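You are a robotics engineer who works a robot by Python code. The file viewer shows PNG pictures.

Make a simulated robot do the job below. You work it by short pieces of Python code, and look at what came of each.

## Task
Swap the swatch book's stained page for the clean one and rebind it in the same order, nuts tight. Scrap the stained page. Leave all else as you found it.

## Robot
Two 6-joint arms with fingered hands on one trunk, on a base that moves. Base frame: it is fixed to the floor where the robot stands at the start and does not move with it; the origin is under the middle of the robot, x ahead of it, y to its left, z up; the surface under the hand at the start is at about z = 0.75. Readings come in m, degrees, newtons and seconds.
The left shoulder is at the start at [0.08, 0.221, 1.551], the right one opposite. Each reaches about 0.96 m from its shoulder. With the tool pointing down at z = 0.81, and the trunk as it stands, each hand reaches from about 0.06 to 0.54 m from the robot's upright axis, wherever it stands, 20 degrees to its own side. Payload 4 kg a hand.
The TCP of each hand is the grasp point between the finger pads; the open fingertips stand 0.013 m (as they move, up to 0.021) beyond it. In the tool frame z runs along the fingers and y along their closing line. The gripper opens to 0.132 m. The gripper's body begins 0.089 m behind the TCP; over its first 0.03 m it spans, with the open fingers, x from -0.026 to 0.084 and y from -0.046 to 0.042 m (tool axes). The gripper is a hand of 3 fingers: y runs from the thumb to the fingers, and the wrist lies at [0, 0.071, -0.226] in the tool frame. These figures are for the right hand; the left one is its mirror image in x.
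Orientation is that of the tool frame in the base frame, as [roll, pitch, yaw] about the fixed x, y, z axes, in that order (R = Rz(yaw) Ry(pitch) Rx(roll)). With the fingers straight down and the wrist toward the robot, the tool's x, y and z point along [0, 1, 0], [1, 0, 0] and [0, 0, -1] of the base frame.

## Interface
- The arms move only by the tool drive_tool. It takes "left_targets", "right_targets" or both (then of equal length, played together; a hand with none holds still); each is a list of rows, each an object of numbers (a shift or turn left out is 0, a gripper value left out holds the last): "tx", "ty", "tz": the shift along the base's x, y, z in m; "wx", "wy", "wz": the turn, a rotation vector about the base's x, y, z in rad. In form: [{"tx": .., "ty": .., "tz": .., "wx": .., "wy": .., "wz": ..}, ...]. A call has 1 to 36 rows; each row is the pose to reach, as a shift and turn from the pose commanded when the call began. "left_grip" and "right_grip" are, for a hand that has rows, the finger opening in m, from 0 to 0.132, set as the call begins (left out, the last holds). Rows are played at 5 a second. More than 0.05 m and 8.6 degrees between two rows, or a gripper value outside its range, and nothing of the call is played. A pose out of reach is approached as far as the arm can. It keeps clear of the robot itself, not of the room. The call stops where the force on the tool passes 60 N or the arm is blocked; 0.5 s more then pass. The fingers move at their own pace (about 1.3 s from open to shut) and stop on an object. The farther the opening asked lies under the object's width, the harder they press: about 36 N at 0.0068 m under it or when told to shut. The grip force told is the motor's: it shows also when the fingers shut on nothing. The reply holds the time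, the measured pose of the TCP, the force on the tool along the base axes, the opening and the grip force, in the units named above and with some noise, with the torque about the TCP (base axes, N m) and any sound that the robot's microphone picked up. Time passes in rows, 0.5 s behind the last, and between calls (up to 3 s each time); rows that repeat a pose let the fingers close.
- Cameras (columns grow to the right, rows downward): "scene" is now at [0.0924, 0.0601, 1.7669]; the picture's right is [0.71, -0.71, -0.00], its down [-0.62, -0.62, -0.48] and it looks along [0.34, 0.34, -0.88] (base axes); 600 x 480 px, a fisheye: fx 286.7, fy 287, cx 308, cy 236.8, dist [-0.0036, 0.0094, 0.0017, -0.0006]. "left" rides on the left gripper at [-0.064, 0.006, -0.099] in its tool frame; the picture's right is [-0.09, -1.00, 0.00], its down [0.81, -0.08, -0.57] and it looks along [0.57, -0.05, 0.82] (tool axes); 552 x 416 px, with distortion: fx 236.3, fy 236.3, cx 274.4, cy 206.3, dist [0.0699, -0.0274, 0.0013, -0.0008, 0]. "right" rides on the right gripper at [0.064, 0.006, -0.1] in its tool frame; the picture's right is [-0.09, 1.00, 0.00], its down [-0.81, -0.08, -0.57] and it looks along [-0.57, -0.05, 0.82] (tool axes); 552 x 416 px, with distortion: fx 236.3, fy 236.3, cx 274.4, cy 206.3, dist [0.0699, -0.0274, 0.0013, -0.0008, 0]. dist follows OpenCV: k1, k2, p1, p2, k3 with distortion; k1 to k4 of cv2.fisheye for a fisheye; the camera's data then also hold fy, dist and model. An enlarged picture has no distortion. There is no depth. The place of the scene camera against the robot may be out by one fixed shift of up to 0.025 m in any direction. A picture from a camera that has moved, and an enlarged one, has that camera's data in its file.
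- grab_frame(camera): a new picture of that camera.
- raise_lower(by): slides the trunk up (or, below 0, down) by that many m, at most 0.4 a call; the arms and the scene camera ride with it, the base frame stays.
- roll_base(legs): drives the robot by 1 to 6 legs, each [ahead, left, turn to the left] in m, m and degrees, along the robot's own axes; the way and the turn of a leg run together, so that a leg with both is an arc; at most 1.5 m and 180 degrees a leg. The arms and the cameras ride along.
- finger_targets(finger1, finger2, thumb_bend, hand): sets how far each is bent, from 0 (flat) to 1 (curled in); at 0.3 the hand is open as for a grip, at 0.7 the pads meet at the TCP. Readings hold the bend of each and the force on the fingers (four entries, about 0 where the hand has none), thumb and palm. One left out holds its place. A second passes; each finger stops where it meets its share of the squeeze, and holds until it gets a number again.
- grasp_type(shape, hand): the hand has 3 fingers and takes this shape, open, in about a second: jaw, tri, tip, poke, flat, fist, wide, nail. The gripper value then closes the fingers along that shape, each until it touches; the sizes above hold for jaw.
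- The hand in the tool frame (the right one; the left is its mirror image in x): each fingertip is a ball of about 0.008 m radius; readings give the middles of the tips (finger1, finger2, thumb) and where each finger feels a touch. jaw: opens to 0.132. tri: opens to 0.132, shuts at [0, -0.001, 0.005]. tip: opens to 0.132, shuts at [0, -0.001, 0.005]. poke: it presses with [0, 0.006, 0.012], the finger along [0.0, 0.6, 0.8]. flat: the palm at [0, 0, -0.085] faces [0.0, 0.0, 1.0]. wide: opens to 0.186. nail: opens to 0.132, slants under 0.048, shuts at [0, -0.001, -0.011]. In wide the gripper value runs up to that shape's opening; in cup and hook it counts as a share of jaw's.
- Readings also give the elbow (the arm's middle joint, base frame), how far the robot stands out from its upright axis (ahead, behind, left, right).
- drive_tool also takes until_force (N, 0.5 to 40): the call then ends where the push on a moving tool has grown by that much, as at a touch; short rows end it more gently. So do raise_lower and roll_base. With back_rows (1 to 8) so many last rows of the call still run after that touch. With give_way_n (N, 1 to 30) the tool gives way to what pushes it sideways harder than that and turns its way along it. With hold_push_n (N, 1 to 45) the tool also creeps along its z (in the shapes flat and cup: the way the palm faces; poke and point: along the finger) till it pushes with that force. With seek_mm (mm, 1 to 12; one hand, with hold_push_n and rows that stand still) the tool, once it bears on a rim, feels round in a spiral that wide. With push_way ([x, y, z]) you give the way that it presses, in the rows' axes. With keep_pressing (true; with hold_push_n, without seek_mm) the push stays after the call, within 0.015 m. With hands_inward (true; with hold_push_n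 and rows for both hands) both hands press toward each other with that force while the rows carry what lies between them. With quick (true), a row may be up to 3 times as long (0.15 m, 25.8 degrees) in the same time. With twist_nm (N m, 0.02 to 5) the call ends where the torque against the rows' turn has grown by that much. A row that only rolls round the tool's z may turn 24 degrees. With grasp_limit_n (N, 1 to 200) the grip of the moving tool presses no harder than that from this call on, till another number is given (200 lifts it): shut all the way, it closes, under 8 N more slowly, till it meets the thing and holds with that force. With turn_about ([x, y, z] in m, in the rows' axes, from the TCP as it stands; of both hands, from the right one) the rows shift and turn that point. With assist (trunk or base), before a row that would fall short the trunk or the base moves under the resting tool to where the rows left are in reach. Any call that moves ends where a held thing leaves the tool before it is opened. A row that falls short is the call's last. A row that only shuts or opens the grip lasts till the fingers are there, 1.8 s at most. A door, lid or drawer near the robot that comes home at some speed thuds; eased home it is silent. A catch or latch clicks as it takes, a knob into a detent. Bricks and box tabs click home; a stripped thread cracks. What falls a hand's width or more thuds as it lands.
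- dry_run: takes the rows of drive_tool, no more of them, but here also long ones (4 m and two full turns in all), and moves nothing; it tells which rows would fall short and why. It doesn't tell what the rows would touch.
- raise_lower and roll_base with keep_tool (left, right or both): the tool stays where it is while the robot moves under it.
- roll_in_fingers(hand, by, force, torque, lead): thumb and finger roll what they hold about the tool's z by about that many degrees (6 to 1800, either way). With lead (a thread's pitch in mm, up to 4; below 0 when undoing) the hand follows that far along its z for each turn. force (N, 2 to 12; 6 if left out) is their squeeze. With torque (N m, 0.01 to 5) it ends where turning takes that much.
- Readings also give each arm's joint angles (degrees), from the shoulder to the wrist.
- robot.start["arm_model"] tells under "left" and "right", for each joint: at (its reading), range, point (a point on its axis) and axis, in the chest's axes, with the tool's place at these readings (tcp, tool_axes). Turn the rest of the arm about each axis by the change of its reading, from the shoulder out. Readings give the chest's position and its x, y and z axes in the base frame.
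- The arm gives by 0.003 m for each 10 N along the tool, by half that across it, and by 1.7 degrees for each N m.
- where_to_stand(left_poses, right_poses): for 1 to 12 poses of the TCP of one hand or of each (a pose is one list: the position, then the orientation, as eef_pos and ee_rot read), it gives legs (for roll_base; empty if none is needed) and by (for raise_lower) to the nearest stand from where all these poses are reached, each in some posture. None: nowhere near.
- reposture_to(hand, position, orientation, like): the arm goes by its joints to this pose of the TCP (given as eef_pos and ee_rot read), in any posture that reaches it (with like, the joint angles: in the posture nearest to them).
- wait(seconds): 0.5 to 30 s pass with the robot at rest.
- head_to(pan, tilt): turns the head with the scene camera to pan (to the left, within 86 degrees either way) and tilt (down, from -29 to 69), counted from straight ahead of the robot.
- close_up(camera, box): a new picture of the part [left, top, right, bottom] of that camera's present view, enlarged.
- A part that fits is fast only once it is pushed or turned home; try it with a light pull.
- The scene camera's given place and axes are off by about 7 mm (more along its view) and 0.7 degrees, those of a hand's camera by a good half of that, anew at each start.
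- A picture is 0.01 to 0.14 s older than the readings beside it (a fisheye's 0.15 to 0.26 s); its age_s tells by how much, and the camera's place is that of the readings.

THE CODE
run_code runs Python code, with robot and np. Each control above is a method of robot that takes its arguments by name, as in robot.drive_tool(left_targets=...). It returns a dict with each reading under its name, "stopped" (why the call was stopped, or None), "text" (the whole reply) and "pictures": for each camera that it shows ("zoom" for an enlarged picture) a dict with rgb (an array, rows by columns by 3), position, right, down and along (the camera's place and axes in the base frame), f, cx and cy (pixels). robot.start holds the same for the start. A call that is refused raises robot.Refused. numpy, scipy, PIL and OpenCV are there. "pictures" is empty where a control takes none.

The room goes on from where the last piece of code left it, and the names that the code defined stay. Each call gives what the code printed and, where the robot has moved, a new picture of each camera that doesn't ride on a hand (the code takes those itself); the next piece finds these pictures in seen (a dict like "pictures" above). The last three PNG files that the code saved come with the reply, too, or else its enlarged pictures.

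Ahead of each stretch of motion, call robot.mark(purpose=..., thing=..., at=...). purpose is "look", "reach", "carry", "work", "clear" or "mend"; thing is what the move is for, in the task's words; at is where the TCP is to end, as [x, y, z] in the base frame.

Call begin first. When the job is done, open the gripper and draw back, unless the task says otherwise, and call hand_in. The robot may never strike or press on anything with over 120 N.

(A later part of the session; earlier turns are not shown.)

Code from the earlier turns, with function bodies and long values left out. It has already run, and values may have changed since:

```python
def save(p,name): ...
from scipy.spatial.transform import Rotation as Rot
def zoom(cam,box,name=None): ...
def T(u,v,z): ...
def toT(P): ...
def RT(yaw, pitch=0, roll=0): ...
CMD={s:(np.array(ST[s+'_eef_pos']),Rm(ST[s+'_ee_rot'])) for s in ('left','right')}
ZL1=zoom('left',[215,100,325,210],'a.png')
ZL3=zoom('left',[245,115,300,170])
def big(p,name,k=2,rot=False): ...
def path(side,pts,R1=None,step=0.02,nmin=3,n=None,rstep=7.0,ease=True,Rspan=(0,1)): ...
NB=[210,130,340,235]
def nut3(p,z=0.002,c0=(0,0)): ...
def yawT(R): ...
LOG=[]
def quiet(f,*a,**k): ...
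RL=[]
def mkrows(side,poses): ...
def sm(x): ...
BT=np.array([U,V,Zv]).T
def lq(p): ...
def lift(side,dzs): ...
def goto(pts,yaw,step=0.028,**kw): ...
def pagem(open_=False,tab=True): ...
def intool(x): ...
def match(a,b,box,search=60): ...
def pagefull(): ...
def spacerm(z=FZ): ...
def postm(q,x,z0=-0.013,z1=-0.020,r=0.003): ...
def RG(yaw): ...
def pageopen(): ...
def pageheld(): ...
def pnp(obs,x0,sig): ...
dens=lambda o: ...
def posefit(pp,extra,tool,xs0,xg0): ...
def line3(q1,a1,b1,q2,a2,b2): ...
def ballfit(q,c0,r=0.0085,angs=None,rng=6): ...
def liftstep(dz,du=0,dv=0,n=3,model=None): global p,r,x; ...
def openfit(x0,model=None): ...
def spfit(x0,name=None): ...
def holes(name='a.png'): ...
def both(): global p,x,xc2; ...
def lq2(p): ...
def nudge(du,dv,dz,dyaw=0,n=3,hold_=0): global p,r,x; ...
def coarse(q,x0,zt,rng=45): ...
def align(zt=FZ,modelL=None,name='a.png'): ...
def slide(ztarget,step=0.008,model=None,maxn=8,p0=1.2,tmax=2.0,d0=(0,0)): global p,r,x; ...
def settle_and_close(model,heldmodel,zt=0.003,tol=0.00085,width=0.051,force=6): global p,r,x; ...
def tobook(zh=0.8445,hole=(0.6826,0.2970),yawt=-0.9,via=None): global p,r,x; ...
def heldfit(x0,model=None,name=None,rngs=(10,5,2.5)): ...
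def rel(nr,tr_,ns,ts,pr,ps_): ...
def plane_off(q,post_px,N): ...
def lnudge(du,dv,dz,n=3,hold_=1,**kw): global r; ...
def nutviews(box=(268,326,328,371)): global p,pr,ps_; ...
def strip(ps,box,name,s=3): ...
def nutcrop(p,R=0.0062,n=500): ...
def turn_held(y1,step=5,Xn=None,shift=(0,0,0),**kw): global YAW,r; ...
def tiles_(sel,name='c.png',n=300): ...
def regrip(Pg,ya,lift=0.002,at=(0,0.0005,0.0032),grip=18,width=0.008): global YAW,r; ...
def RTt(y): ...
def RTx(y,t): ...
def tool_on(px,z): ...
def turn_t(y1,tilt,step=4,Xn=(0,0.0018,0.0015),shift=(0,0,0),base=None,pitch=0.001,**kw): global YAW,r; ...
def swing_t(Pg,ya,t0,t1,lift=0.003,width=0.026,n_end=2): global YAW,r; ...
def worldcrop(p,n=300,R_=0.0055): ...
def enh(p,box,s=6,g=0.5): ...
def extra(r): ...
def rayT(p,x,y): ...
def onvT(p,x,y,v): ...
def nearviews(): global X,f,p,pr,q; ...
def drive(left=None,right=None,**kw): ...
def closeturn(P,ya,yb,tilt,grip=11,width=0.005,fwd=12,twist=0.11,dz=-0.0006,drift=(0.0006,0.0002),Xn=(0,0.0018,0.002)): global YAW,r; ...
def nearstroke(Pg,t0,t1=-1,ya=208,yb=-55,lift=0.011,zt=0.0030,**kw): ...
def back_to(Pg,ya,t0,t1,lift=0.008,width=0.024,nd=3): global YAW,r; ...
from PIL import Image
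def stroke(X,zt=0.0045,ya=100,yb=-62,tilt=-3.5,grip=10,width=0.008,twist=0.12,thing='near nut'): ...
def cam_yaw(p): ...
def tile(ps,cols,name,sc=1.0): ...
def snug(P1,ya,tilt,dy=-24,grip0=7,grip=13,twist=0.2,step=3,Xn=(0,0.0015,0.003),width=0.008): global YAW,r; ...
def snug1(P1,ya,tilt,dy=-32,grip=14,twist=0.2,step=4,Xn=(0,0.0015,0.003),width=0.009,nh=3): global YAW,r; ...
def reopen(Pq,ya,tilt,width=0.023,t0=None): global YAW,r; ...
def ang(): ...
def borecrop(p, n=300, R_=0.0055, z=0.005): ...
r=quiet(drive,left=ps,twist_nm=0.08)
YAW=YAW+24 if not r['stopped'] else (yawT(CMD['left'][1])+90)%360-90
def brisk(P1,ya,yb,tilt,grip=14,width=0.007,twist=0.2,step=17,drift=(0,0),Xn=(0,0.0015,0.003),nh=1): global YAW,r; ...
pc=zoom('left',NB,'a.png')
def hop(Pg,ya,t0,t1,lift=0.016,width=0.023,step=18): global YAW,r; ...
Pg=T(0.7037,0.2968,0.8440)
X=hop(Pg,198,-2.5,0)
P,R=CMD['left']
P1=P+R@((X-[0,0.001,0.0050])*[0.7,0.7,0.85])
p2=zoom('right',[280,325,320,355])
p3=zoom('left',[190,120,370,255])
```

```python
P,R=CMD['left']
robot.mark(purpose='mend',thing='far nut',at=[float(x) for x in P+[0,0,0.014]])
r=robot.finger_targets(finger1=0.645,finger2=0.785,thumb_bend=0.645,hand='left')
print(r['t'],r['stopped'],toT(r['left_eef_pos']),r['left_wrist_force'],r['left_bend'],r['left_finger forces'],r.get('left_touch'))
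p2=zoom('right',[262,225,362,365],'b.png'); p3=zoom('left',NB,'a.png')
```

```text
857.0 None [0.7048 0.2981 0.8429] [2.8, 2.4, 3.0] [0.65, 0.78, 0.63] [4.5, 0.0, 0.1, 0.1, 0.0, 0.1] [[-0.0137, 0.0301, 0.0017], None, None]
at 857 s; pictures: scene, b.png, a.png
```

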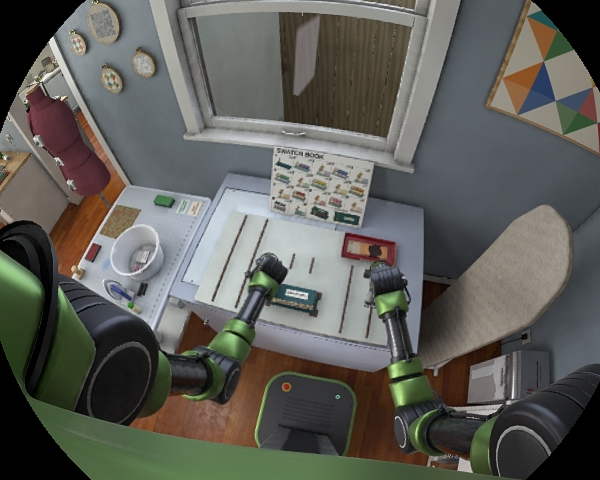

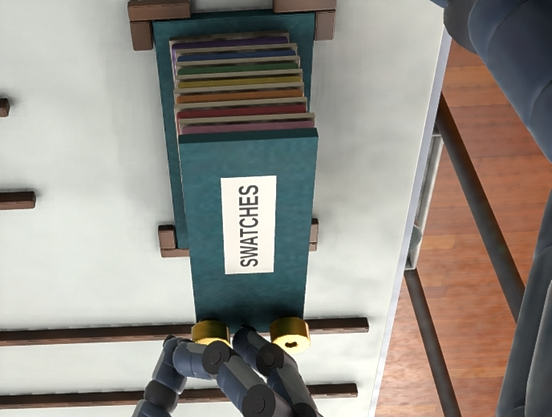

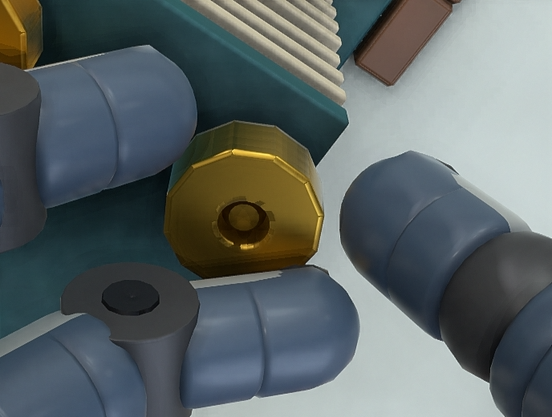

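```python
P,R=CMD['left']
r=quiet(drive,left=[(P+T(0.001,0.0005,0)*min(1,2*t)+[0,0,0.013*t],R) for t in (0.25,0.6,1)])
print(r['t'],r['stopped'],toT(r['left_eef_pos']),r['left_wrist_force'],r['left_bend'],r['left_finger forces'],r.get('left_touch'))
P,R=CMD['left']; Pq=T(0.7035,0.2962,0.8555)
robot.mark(purpose='reach',thing='far nut',at=[float(x) for x in Pq])
n=6; ps=[(P+(Pq-P)*sm(t),RTx(-62+(20+62)*sm(t)*0.5+(20+62)*t*0.5,-3*t)) for t in np.arange(1,n+1)/n]
r=quiet(drive,left=[(P,R)]+ps+[ps[-1]],left_grip=0.023,quick=True); YAW=20
print(r['t'],r['stopped'],toT(r['left_eef_pos']),r['left_wrist_force'],r['left_bend'],r['left_finger forces'],r.get('left_touch'),r['left_shape'])
p=zoom('left',[190,130,360,290],'a.png'); p2=zoom('right',[262,225,362,365],'b.png')
X,f=nut3(p,z=0.018,c0=(0,0.001)); print(X*1e3,(f['ph']-YAW)%30,f['mad'])
Image.fromarray(np.hstack([borecrop(LOG[41][1]),borecrop(LOG[-3][1]),borecrop(p3),borecrop(p,z=0.0185)])).save('c.png')
```

```text
858.7 None [0.7038 0.2992 0.8535] [-0.2, 0.0, 0.1] [0.64, 0.78, 0.63] [0.0, 0.0, 0.0, 0.0, 0.0, 0.0] None
861.0 None [0.7025 0.2972 0.8573] [0.1, 0.5, 0.9] [0.63, 0.63, 0.63] [0.0, 0.0, 0.1, 0.0, 0.0, 0.1] None tip
[ 0.7875 -0.2039 19.2572] 21.49888330254413 0.02498137180855127
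at 861 s; pictures: scene, a.png, b.png, c.png
```

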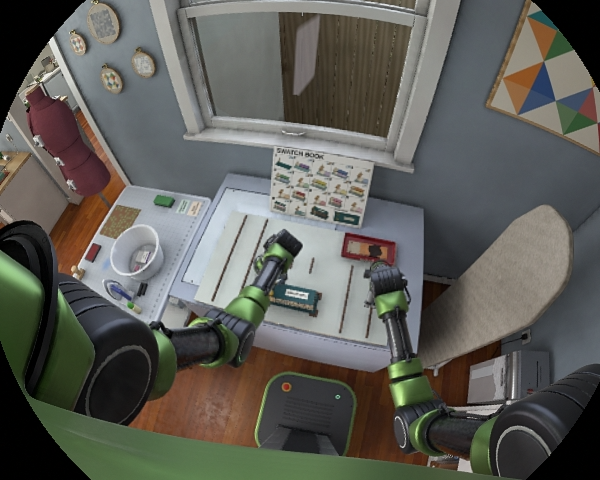

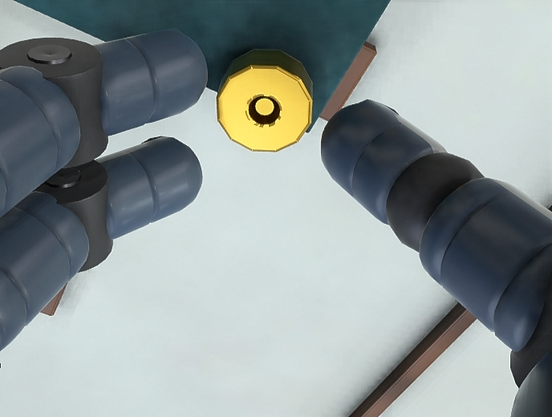

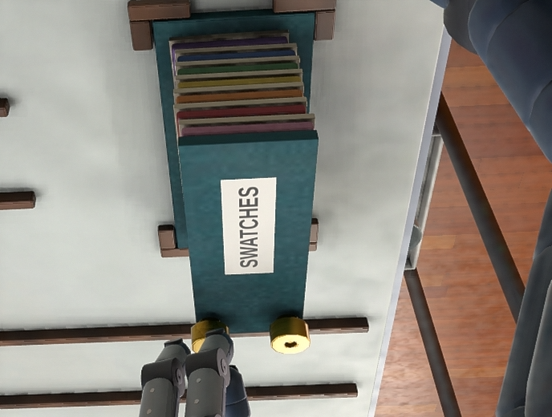

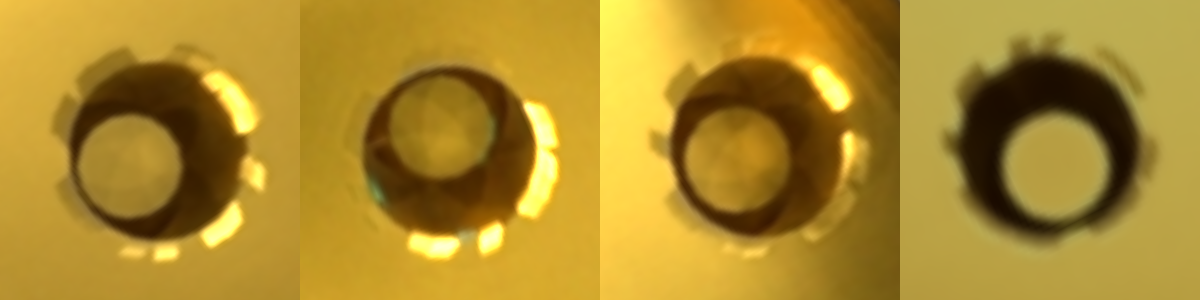

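```python
RH=RT(-90)@Rot.from_euler('y',-30,degrees=True).as_matrix()
print(BT.T@RH)
ps=path('right',[(0.70,0.10,0.915),(0.7035,0.205,0.885),(0.7035,0.230,0.856)],R1=RH,step=0.03,Rspan=(0,0.8))
print(len(ps))
d=robot.dry_run(right_targets=mkrows('right',ps)); print(d['text'])
# clean record of the book before the hand comes in
BK1=zoom('right',[262,225,362,365]); BK1n=zoom('right',[278,322,334,362])
```

```text
[[ 0.    -1.    -0.   ]
 [-0.866 -0.     0.5  ]
 [-0.5    0.    -0.866]]
13
every row is in reach
right fingertips at the last pose, as now bent (base frame): [[0.615, 0.335, 0.844], [0.61, 0.355, 0.856], [0.696, 0.359, 0.851]]
at 861 s; pictures: scene, 1190_zoom.png, 1191_zoom.png
```

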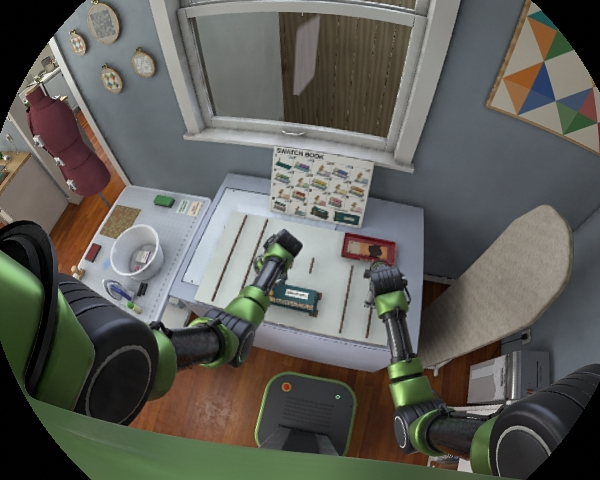

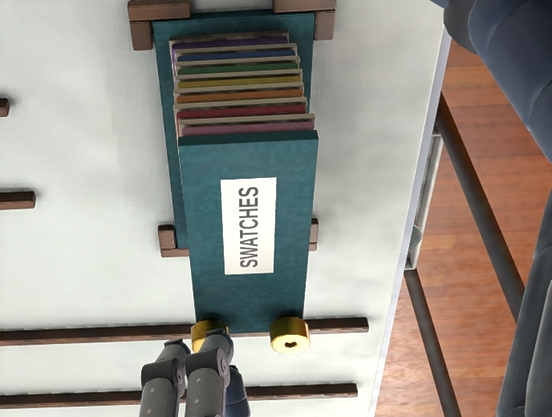

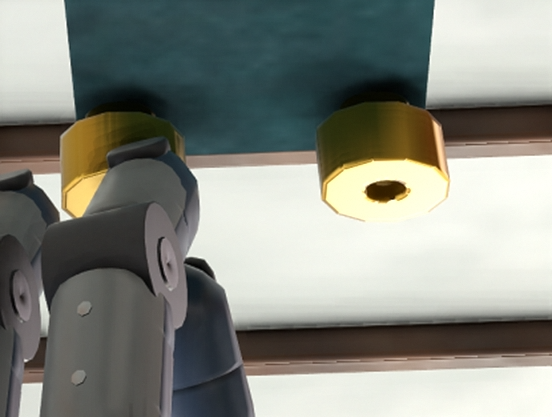

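```python
pz=zoom('scene',[266,143,380,232]); big(pz,'a.png',2)
```

```text
at 861 s; pictures: a.png
```

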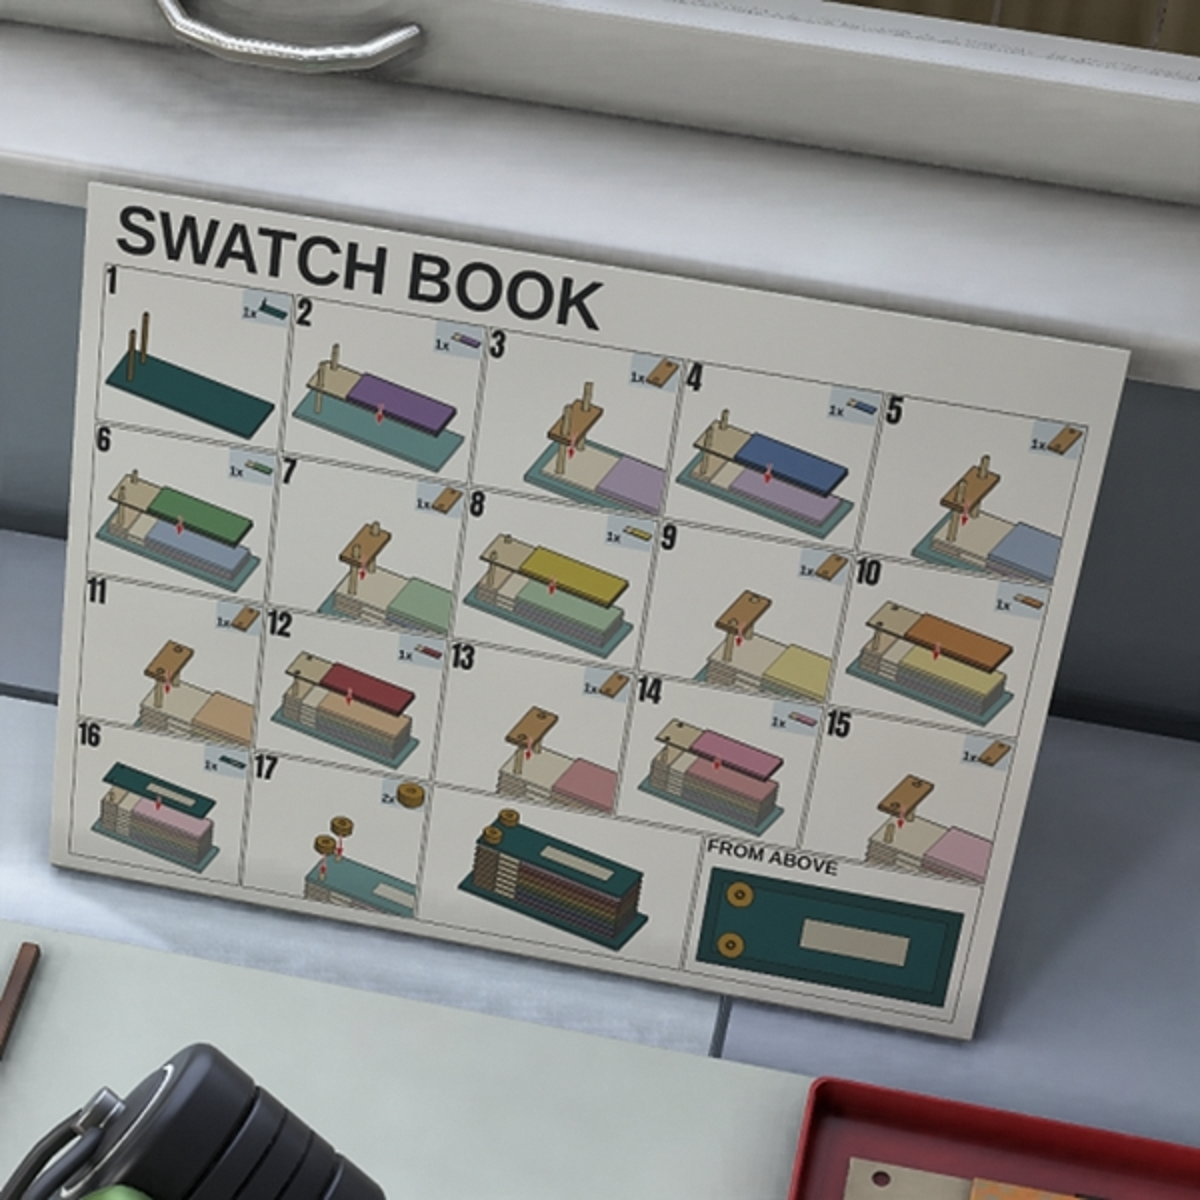

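```python
pz=zoom('scene',[258,272,328,322]); big(pz,'a.png',2)
pz=zoom('scene',[335,225,405,275]); big(pz,'b.png',1)
# stored side views of the spine end: original (ZL1,ZL3) and now
idx=[i for i,l in enumerate(LOG) if l[0] is not None][-1]
tile([ZL1,ZL3,LOG[idx][1],pc,LOG[8][1],LOG[10][1]],3,'c.png',1.0)
```

```text
at 861 s; pictures: a.png, b.png, c.png
```

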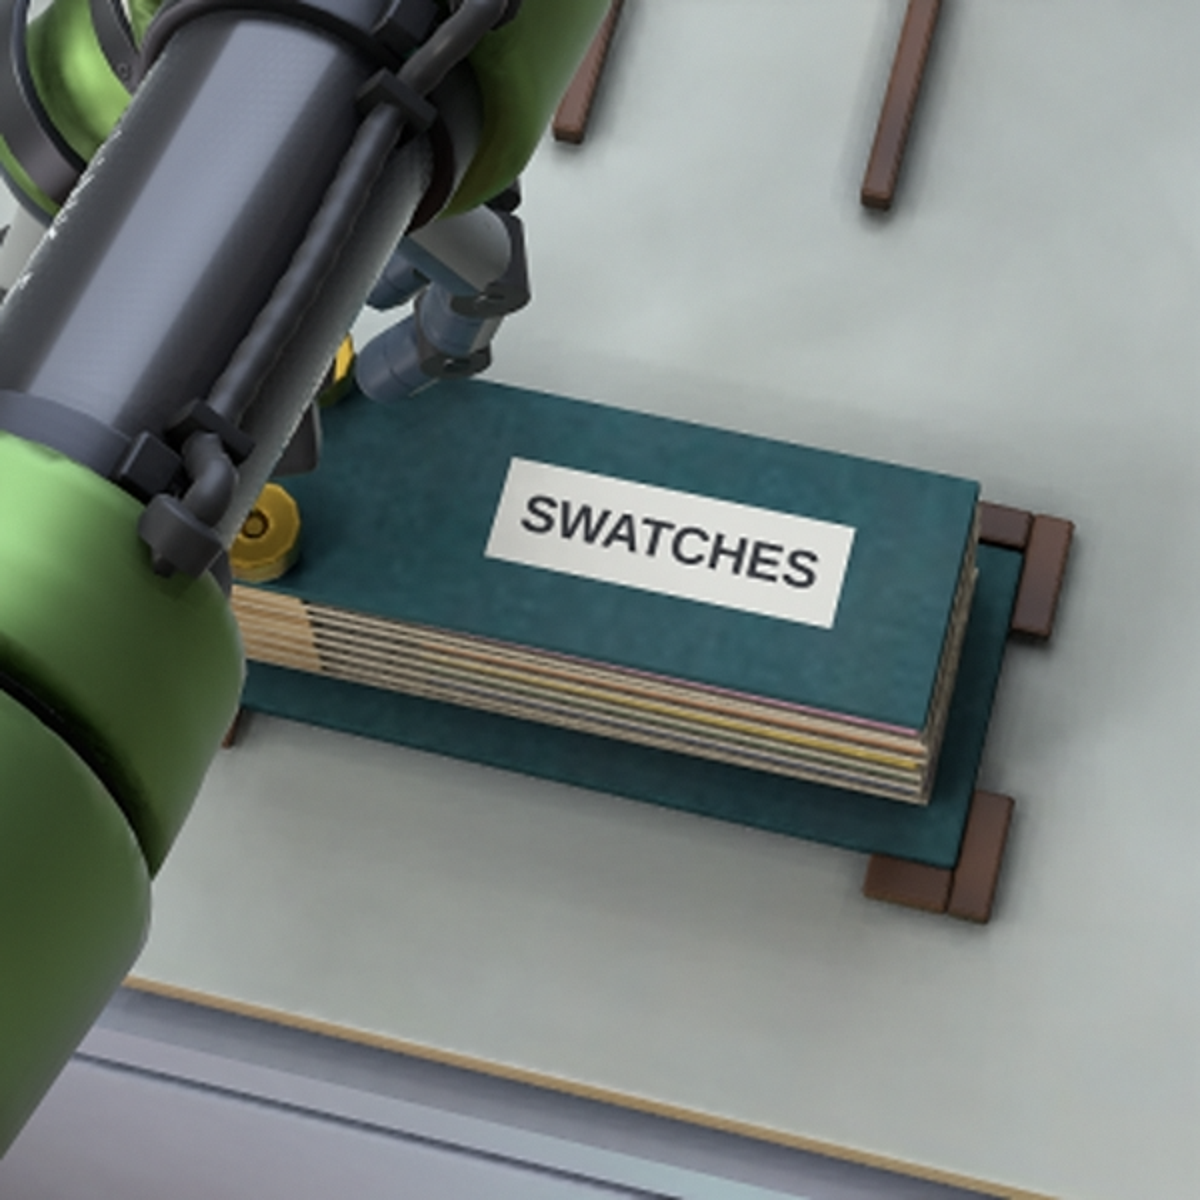

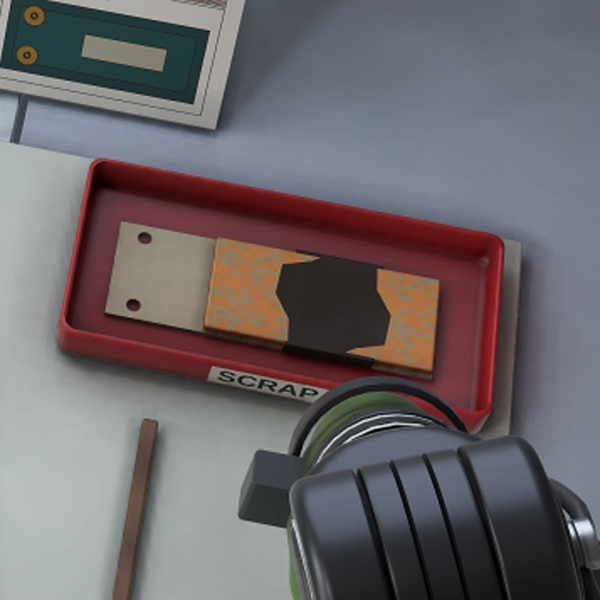

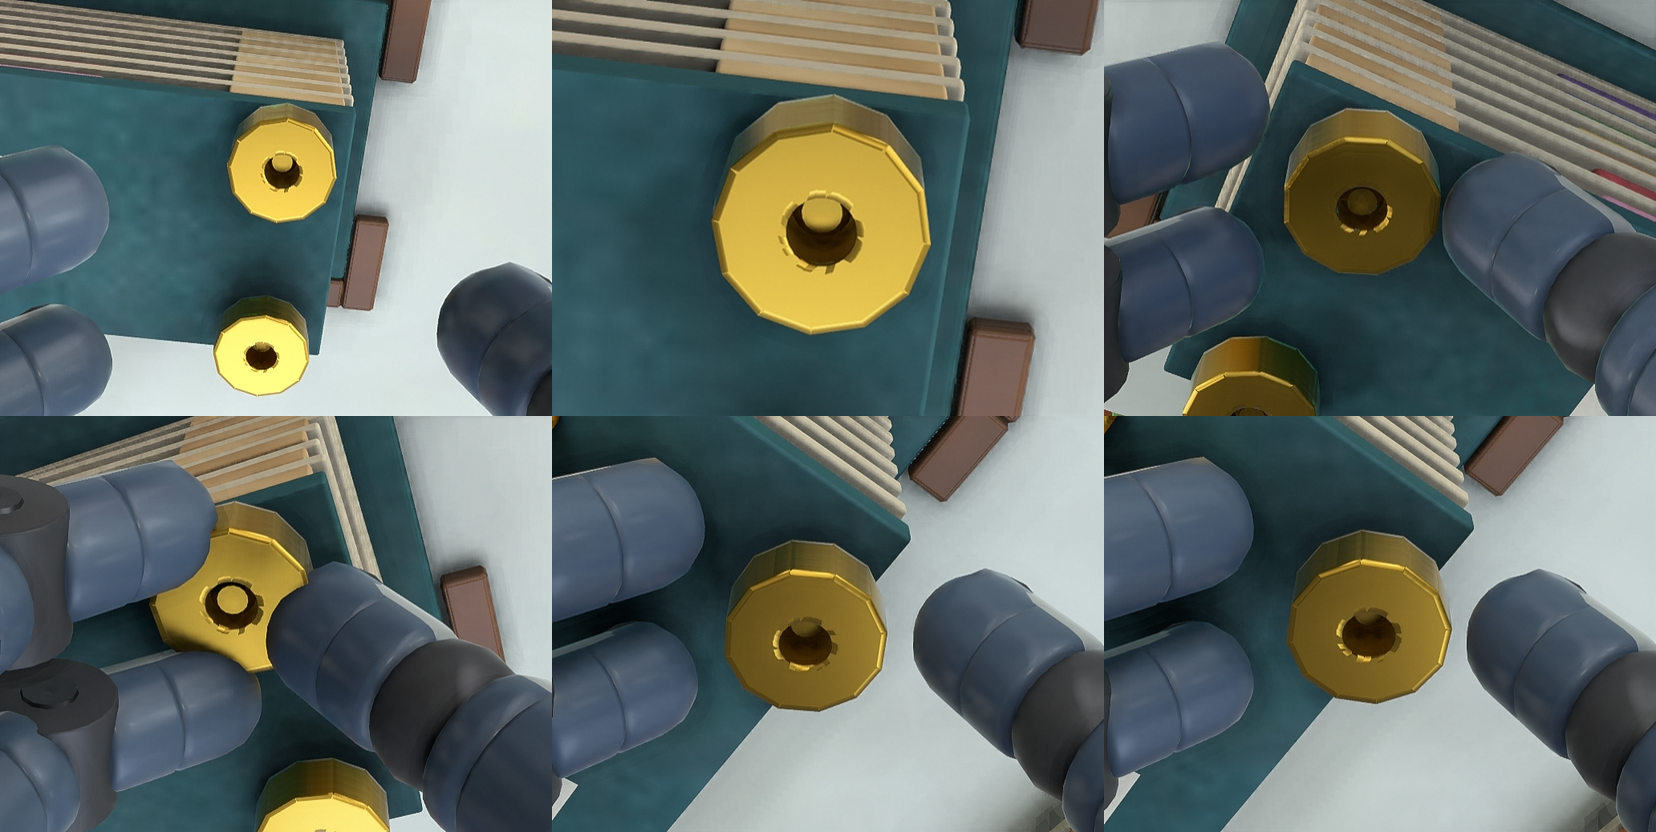

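```python
robot.mark(purpose='reach',thing='swatch book cover',at=[float(x) for x in ps[-1][0]])
r=drive(right=ps+[ps[-1]],right_grip=0.03)
print(r['right_fingertips'],r['right_finger forces'],r.get('right_touch'))
g=robot.grab_frame(camera='right')['pictures']['right']; big(g,'a.png',2)
pz=zoom('scene',[258,262,338,322]); big(pz,'b.png',1)
```

```text
t 864.1 stopped: None
R T [0.7046 0.2313 0.8535] rot [180.0, 29.8, -80.0] F [-0.2, 0.0, -0.8] M [0.03, 0.01, -0.03] w 0.0288 gf 0.0 q [-38.1, 14.2, 0.0, 51.1, -19.5, -18.2, -114.4]
[[0.0123, 0.0236, 0.0059], [-0.0126, 0.0223, 0.0058], [0.0003, -0.0241, 0.0043]] [0.0, 0.0, 0.0, 0.0, 0.1, 0.0] None
at 864 s; pictures: scene, a.png, b.png
```

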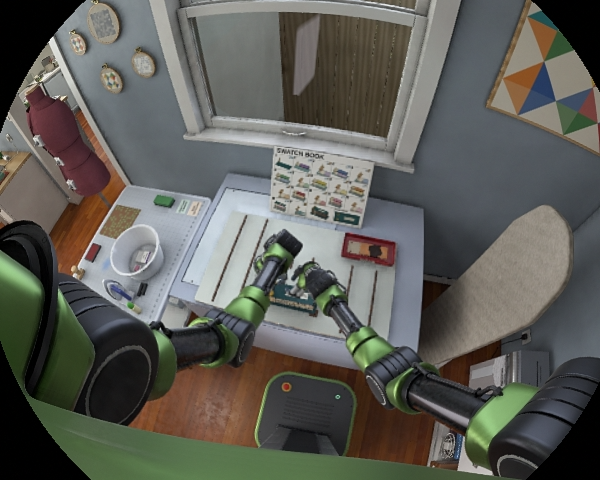

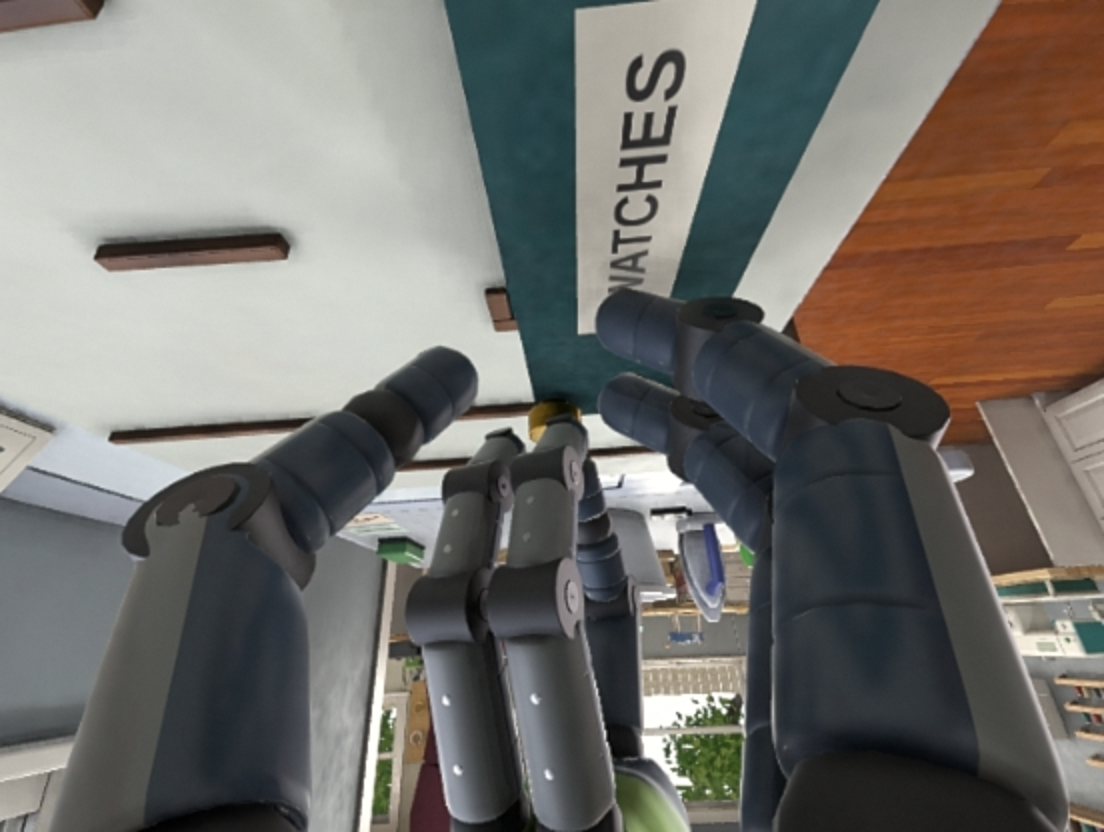

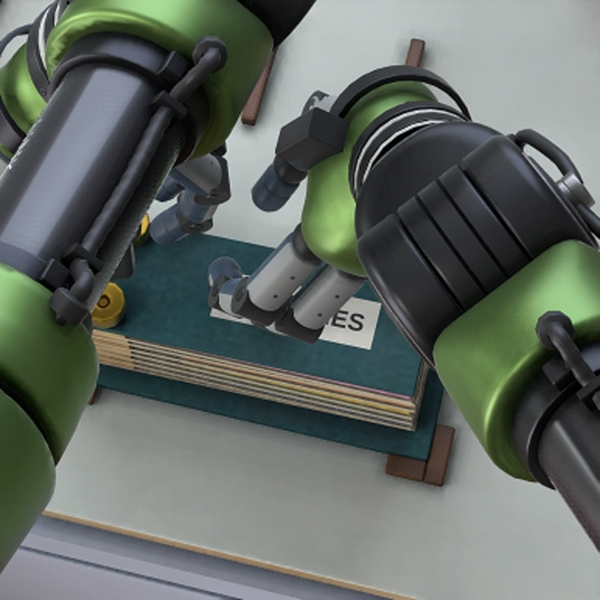

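```python
LB0=zoom('left',[215,110,345,208]); RB0=zoom('right',[255,185,303,221])
P,R=CMD['right']
robot.mark(purpose='work',thing='swatch book cover',at=[float(x) for x in P-[0,0,0.008]])
r=drive(right=[(P,R)]*8,hold_push_n=12,push_way=[0,0,-1],keep_pressing=True)
print(r['right_finger forces'],r.get('right_touch'),r.get('right_mean force'),r['right_fingertips']); extra(r)
LB1=zoom('left',[215,110,345,208]); RB1=zoom('right',[255,185,303,221])
tile([LB0,LB1,RB0,RB1],2,'a.png',1.3)
```

```text
t 865.8 stopped: None
R T [0.7057 0.2326 0.8459] rot [179.8, 30.2, -80.2] F [-2.2, 0.9, 11.1] M [-0.13, 0.28, 0.0] w 0.0297 gf 0.1 q [-38.0, 16.0, 0.0, 46.9, -21.3, -15.8, -112.1]
[1.7, 0.0, 0.0, 0.0, 0.0, 0.0] [[0.0158, 0.0228, 0.013], None, None] [-1.78, 1.16, 8.91] [[0.0118, 0.0242, 0.0048], [-0.0126, 0.0223, 0.0058], [0.0003, -0.0241, 0.0043]]
EXTRA {'right_still pressing with': 12, "right joints allow a turn about the tool's z of": [60.0, 0.0]}
at 866 s; pictures: scene, a.png
```

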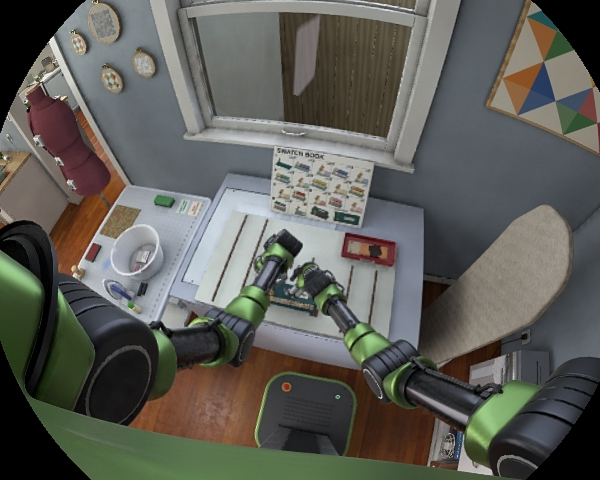

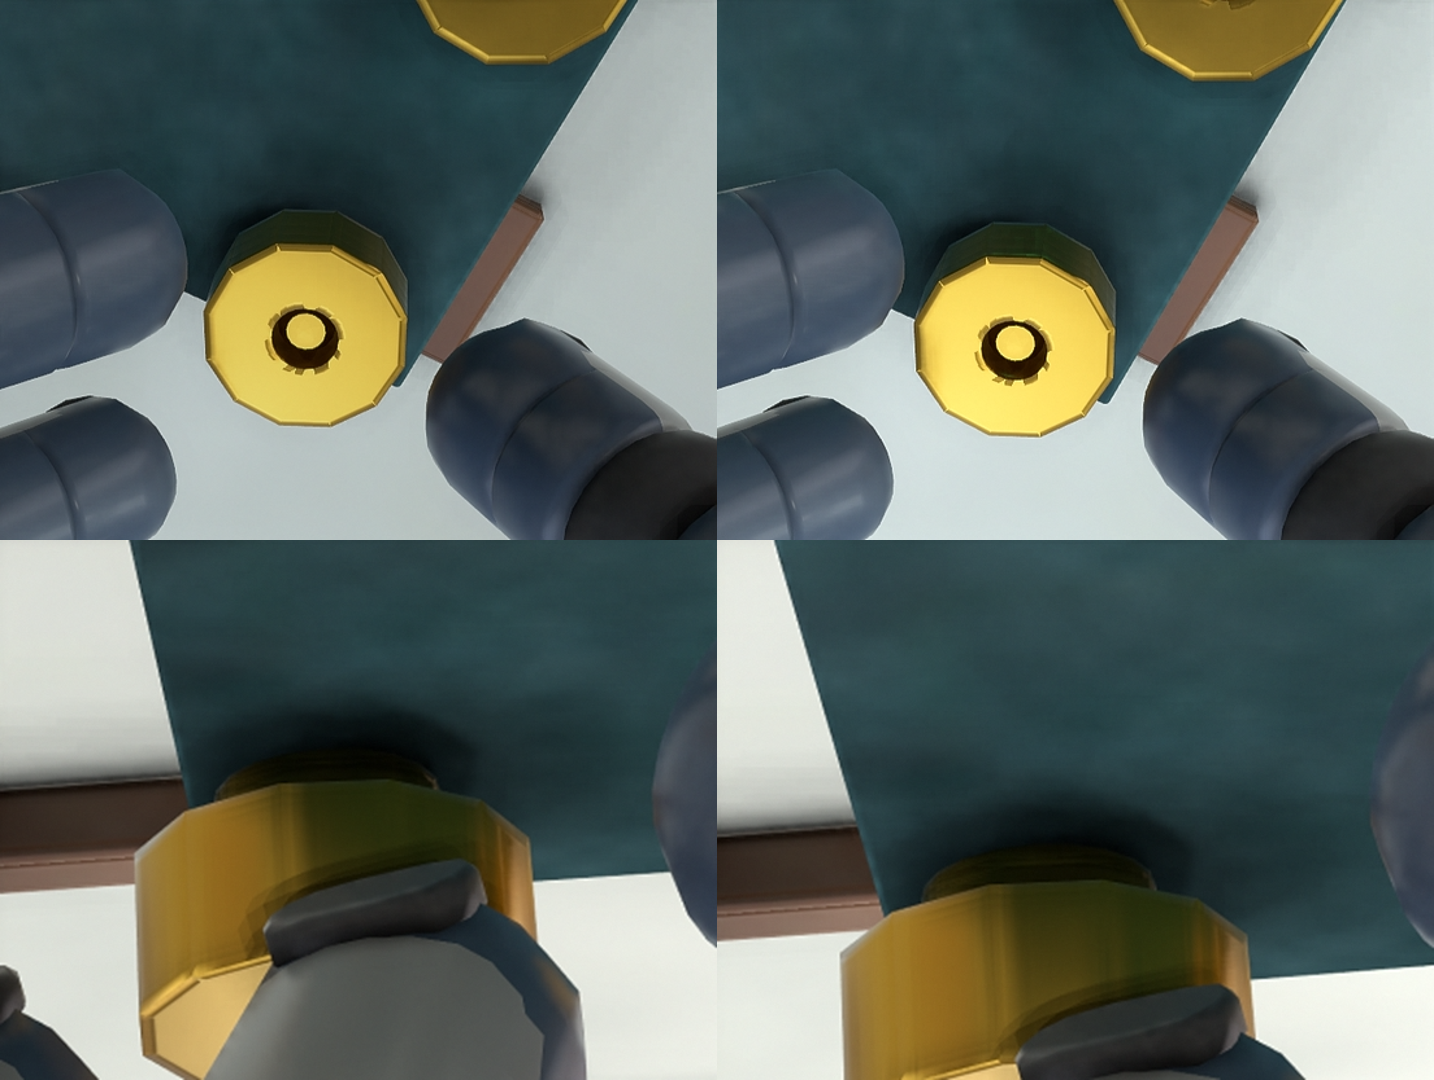

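```python
def ang2(p,z):
    X,f=nut3(p,z=z,c0=(0,0.001)); qq=f['q']
    Rc=np.stack([p['right'],p['down'],p['along']],1); Rq=np.stack([qq['right'],qq['down'],qq['along']],1); y=yawT(Rc@Rq.T)
    return X*1e3,(f['ph']-y)%30,y,f['mad']
print(ang2(LB0,0.018)); print(ang2(LB1,0.018))
LB2_=zoom('left',[215,110,345,208]); print(ang2(LB2_,0.018))
Image.fromarray(np.hstack([borecrop(LB0,z=0.0185),borecrop(LB1,z=0.0185),borecrop(LB2_,z=0.0185)])).save('c.png')
```

```text
(array([ 0.0357, -0.0102, 18.2867]), np.float64(21.37792992801067), np.float64(20.203308030337098), np.float64(0.035747822059685984))
(array([ 1.5599,  0.6399, 18.6598]), np.float64(21.426169021622258), np.float64(20.266251944820908), np.float64(0.03349089859840202))
(array([ 1.638 ,  0.5316, 18.9306]), np.float64(21.425307338286636), np.float64(20.263679919473503), np.float64(0.029429925079491395))
at 869 s; pictures: c.png
```

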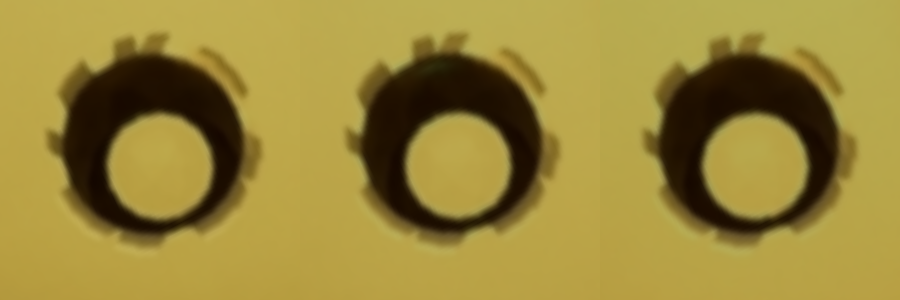

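```python
P,R=CMD['left']; X=ang2(LB2_,0.018)[0]*1e-3
Pg=P+R@(X-[0,0.001,0.0058]); print(toT(Pg))
robot.mark(purpose='reach',thing='far nut',at=[float(x) for x in Pg])
r=quiet(drive,left=[(np.r_[(P+(Pg-P)*min(1,1.6*t))[:2],P[2]+(Pg[2]-P[2])*t],R) for t in (0.3,0.6,0.85,1,1)])
p,X,a_,m_=ang(); LOG.append((toT(Pg+R@X),p)); save(p,'a.png')
print(r['t'],r['stopped'],'nut',X*1e3,a_,m_,toT(r['left_eef_pos']),r.get('left_mean force'),r['left_finger forces'],r.get('left_touch'),'R',r['right_wrist_force'],toT(r['right_eef_pos'])); extra(r)
RB2_=zoom('right',[245,180,315,233],'b.png')
```

```text
[0.7051 0.2966 0.8424]
870.0 None nut [-0.0638  1.0876  6.1044] 21.451421473221398 0.037135028056529094 [0.7036 0.2985 0.8431] None [0.0, 0.0, 0.1, 0.0, 0.0, 0.0] None R [-2.5, 3.3, 9.6] [0.7057 0.2324 0.8459]
EXTRA {'right_still pressing with': 12}
at 870 s; pictures: scene, a.png, b.png
```

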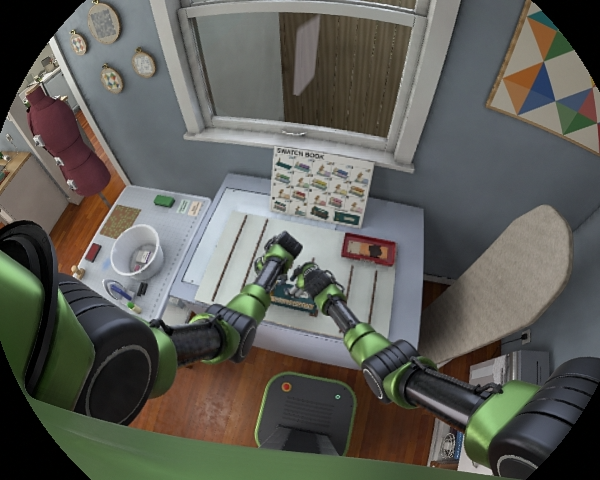

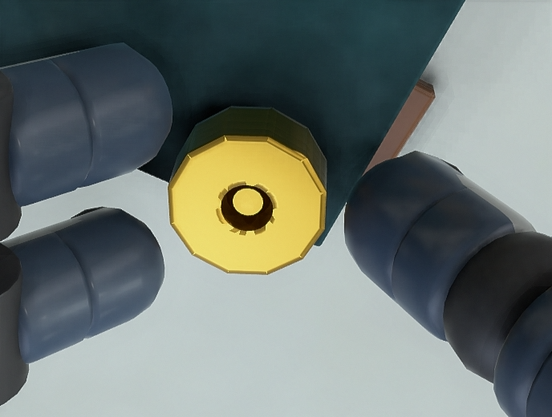

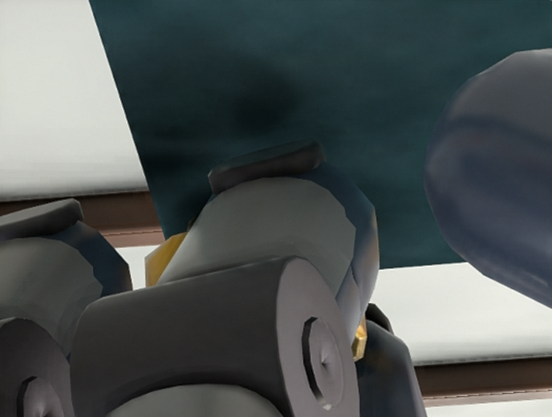

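```python
def span(r): 
    t=r['left_fingertips']; return ((t[0][1]+t[1][1])/2-t[2][1])*1e3
def closecheck(P1,ya,tilt,grip=11,width=0.0085,n=3):
    global r,YAW
    r=quiet(drive,left=[(P1,RTx(ya,tilt))]*n,left_grip=width,grasp_limit_n=grip); YAW=ya
    print('closed t',r['t'],'span %.1f'%span(r),'read',toT(r['left_eef_pos']),'F',r['left_wrist_force'],'M',r['left_ft_torque'],'w',r['left_grip_width'],'gf',r['left_finger_force'],'ff',r['left_finger forces'],'touch',r.get('left_touch'),r['stopped'])
    return span(r)
P,R=CMD['left']
P1=P+R@((X-[0,0.0012,0.0048])*[0.7,0.7,0.8]); print(toT(P1))
robot.mark(purpose='work',thing='far nut',at=[float(x) for x in P1])
s_=closecheck(P1,20,-3)
if s_>28: brisk(P1,20,-10,-3,grip=15,width=0.0085,twist=0.2,step=5,nh=0)
else: brisk(P1,20,-34,-3,grip=13,width=0.0075,twist=0.2,step=18,nh=0)
print('span',span(r),'R',r['right_wrist_force']); extra(r)
pc=zoom('left',NB,'a.png'); LOG.append((None,pc))
Image.fromarray(np.hstack([borecrop(p),borecrop(pc)])).save('c.png')
```

```text
[0.7051 0.2966 0.8413]
closed t 871.5 span 23.6 read [0.7044 0.2995 0.8437] F [-1.9, 2.4, 5.9] M [0.0, -0.01, 0.02] w 0.0121 gf 8.7 ff [0.0, 0.0, 0.0, 0.1, 0.1, 0.0] touch None None
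turned to -34.0 t 872.8 None read [0.7055 0.3003 0.8511] F [-4.7, 5.9, 12.9] M [-0.02, -0.01, -0.04] w 0.0062 gf 2.8 ff [1.6, 2.0, 0.1, 0.0, 1.0, 0.0] tips [[-0.0125, 0.0092, 0.0046], [0.0124, 0.0023, 0.0015], [-0.0007, -0.0073, 0.0014]] touch [[-0.008, 0.0081, 0.012], [0.0089, -0.0003, 0.0097], [0.0002, -0.0064, 0.0095]] [(864.1, {"right joints allow a turn about the tool's z of": [50.0, 0.0]}), (865.8, {'right_still pressing with': 12, "right joints allow a turn about the tool's z of": [60.0, 0.0]}), (870.0, {'right_still pressing with': 12}), (871.5, {'right_still pressing with': 12}), (872.8, {'right_still pressing with': 12})]
span 13.049999999999999 R [-1.8, 2.2, 8.8]
EXTRA {'right_still pressing with': 12}
at 873 s; pictures: scene, a.png, c.png
```

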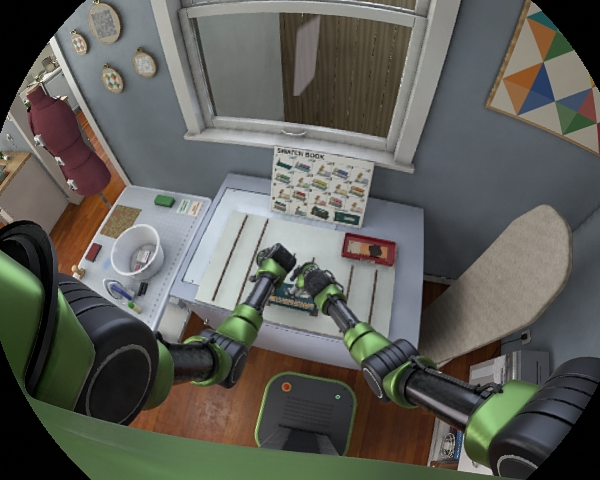

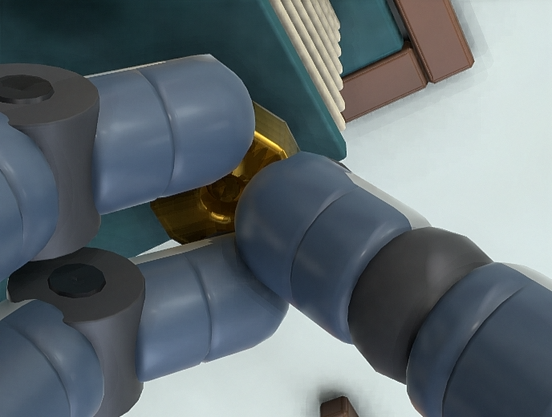

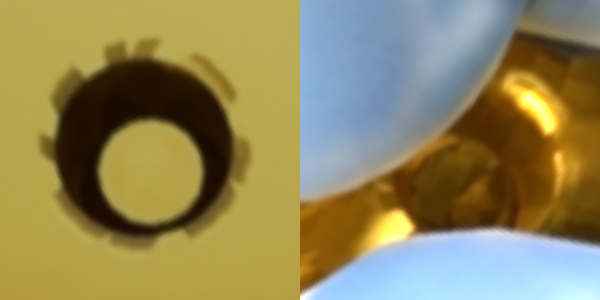

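```python
P,R=CMD['left']; print(toT(P),r['left_ee_rot'],r['left_joint angles'],r['chest position'] if 'chest position' in r else '')
Pq=np.r_[P[:2],0.858]
robot.mark(purpose='mend',thing='far nut',at=[float(x) for x in Pq])
r=quiet(drive,left=[(P+(Pq-P)*t,R) for t in (0.35,0.7,1,1)])
print(r['t'],r['stopped'],toT(r['left_eef_pos']),r['left_wrist_force'],r['left_finger forces'],r.get('left_touch'),'R',r['right_wrist_force'],toT(r['right_eef_pos']))
r=quiet(drive,left=[(Pq,R)]*2,left_grip=0.023)
print(r['t'],r['stopped'],toT(r['left_eef_pos']),r['left_wrist_force'],r['left_finger forces'],r.get('left_touch'),'R',r['right_wrist_force'],toT(r['right_eef_pos']))
LB3=zoom('left',[215,110,345,208],'a.png'); print(ang2(LB3,0.021)); RB3_=zoom('right',[245,180,315,233],'b.png')
Image.fromarray(np.hstack([borecrop(LB2_,z=0.0185),borecrop(LB3,z=0.021)])).save('c.png')
```

```text
[0.7066 0.2964 0.8413] [177.2, 0.2, -23.7] [-7.4, 4.0, 0.0, 69.8, -38.1, -61.3, -101.8] [0.1996, 0.1121, 1.5822]
874.1 stopped in row 4 (left hand): the held thing left the tool; the commanded pose is now the measured one [0.7059 0.2976 0.857 ] [-0.8, -0.1, 0.3] [0.1, 0.0, 0.1, 0.0, 0.1, 0.0] None R [-3.9, 0.2, 18.4] [0.7055 0.2341 0.8466]
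875.0 None [0.7056 0.2954 0.8587] [0.4, 0.8, 0.0] [0.0, 0.0, 0.0, 0.0, 0.0, 0.0] None R [-2.2, 1.9, 11.9] [0.7058 0.2343 0.847 ]
(array([-1.3976, -0.1246, 19.4093]), np.float64(17.025103643793386), np.float64(-34.17520610994143), np.float64(0.03615407208841775))
at 875 s; pictures: scene, a.png, b.png, c.png
```

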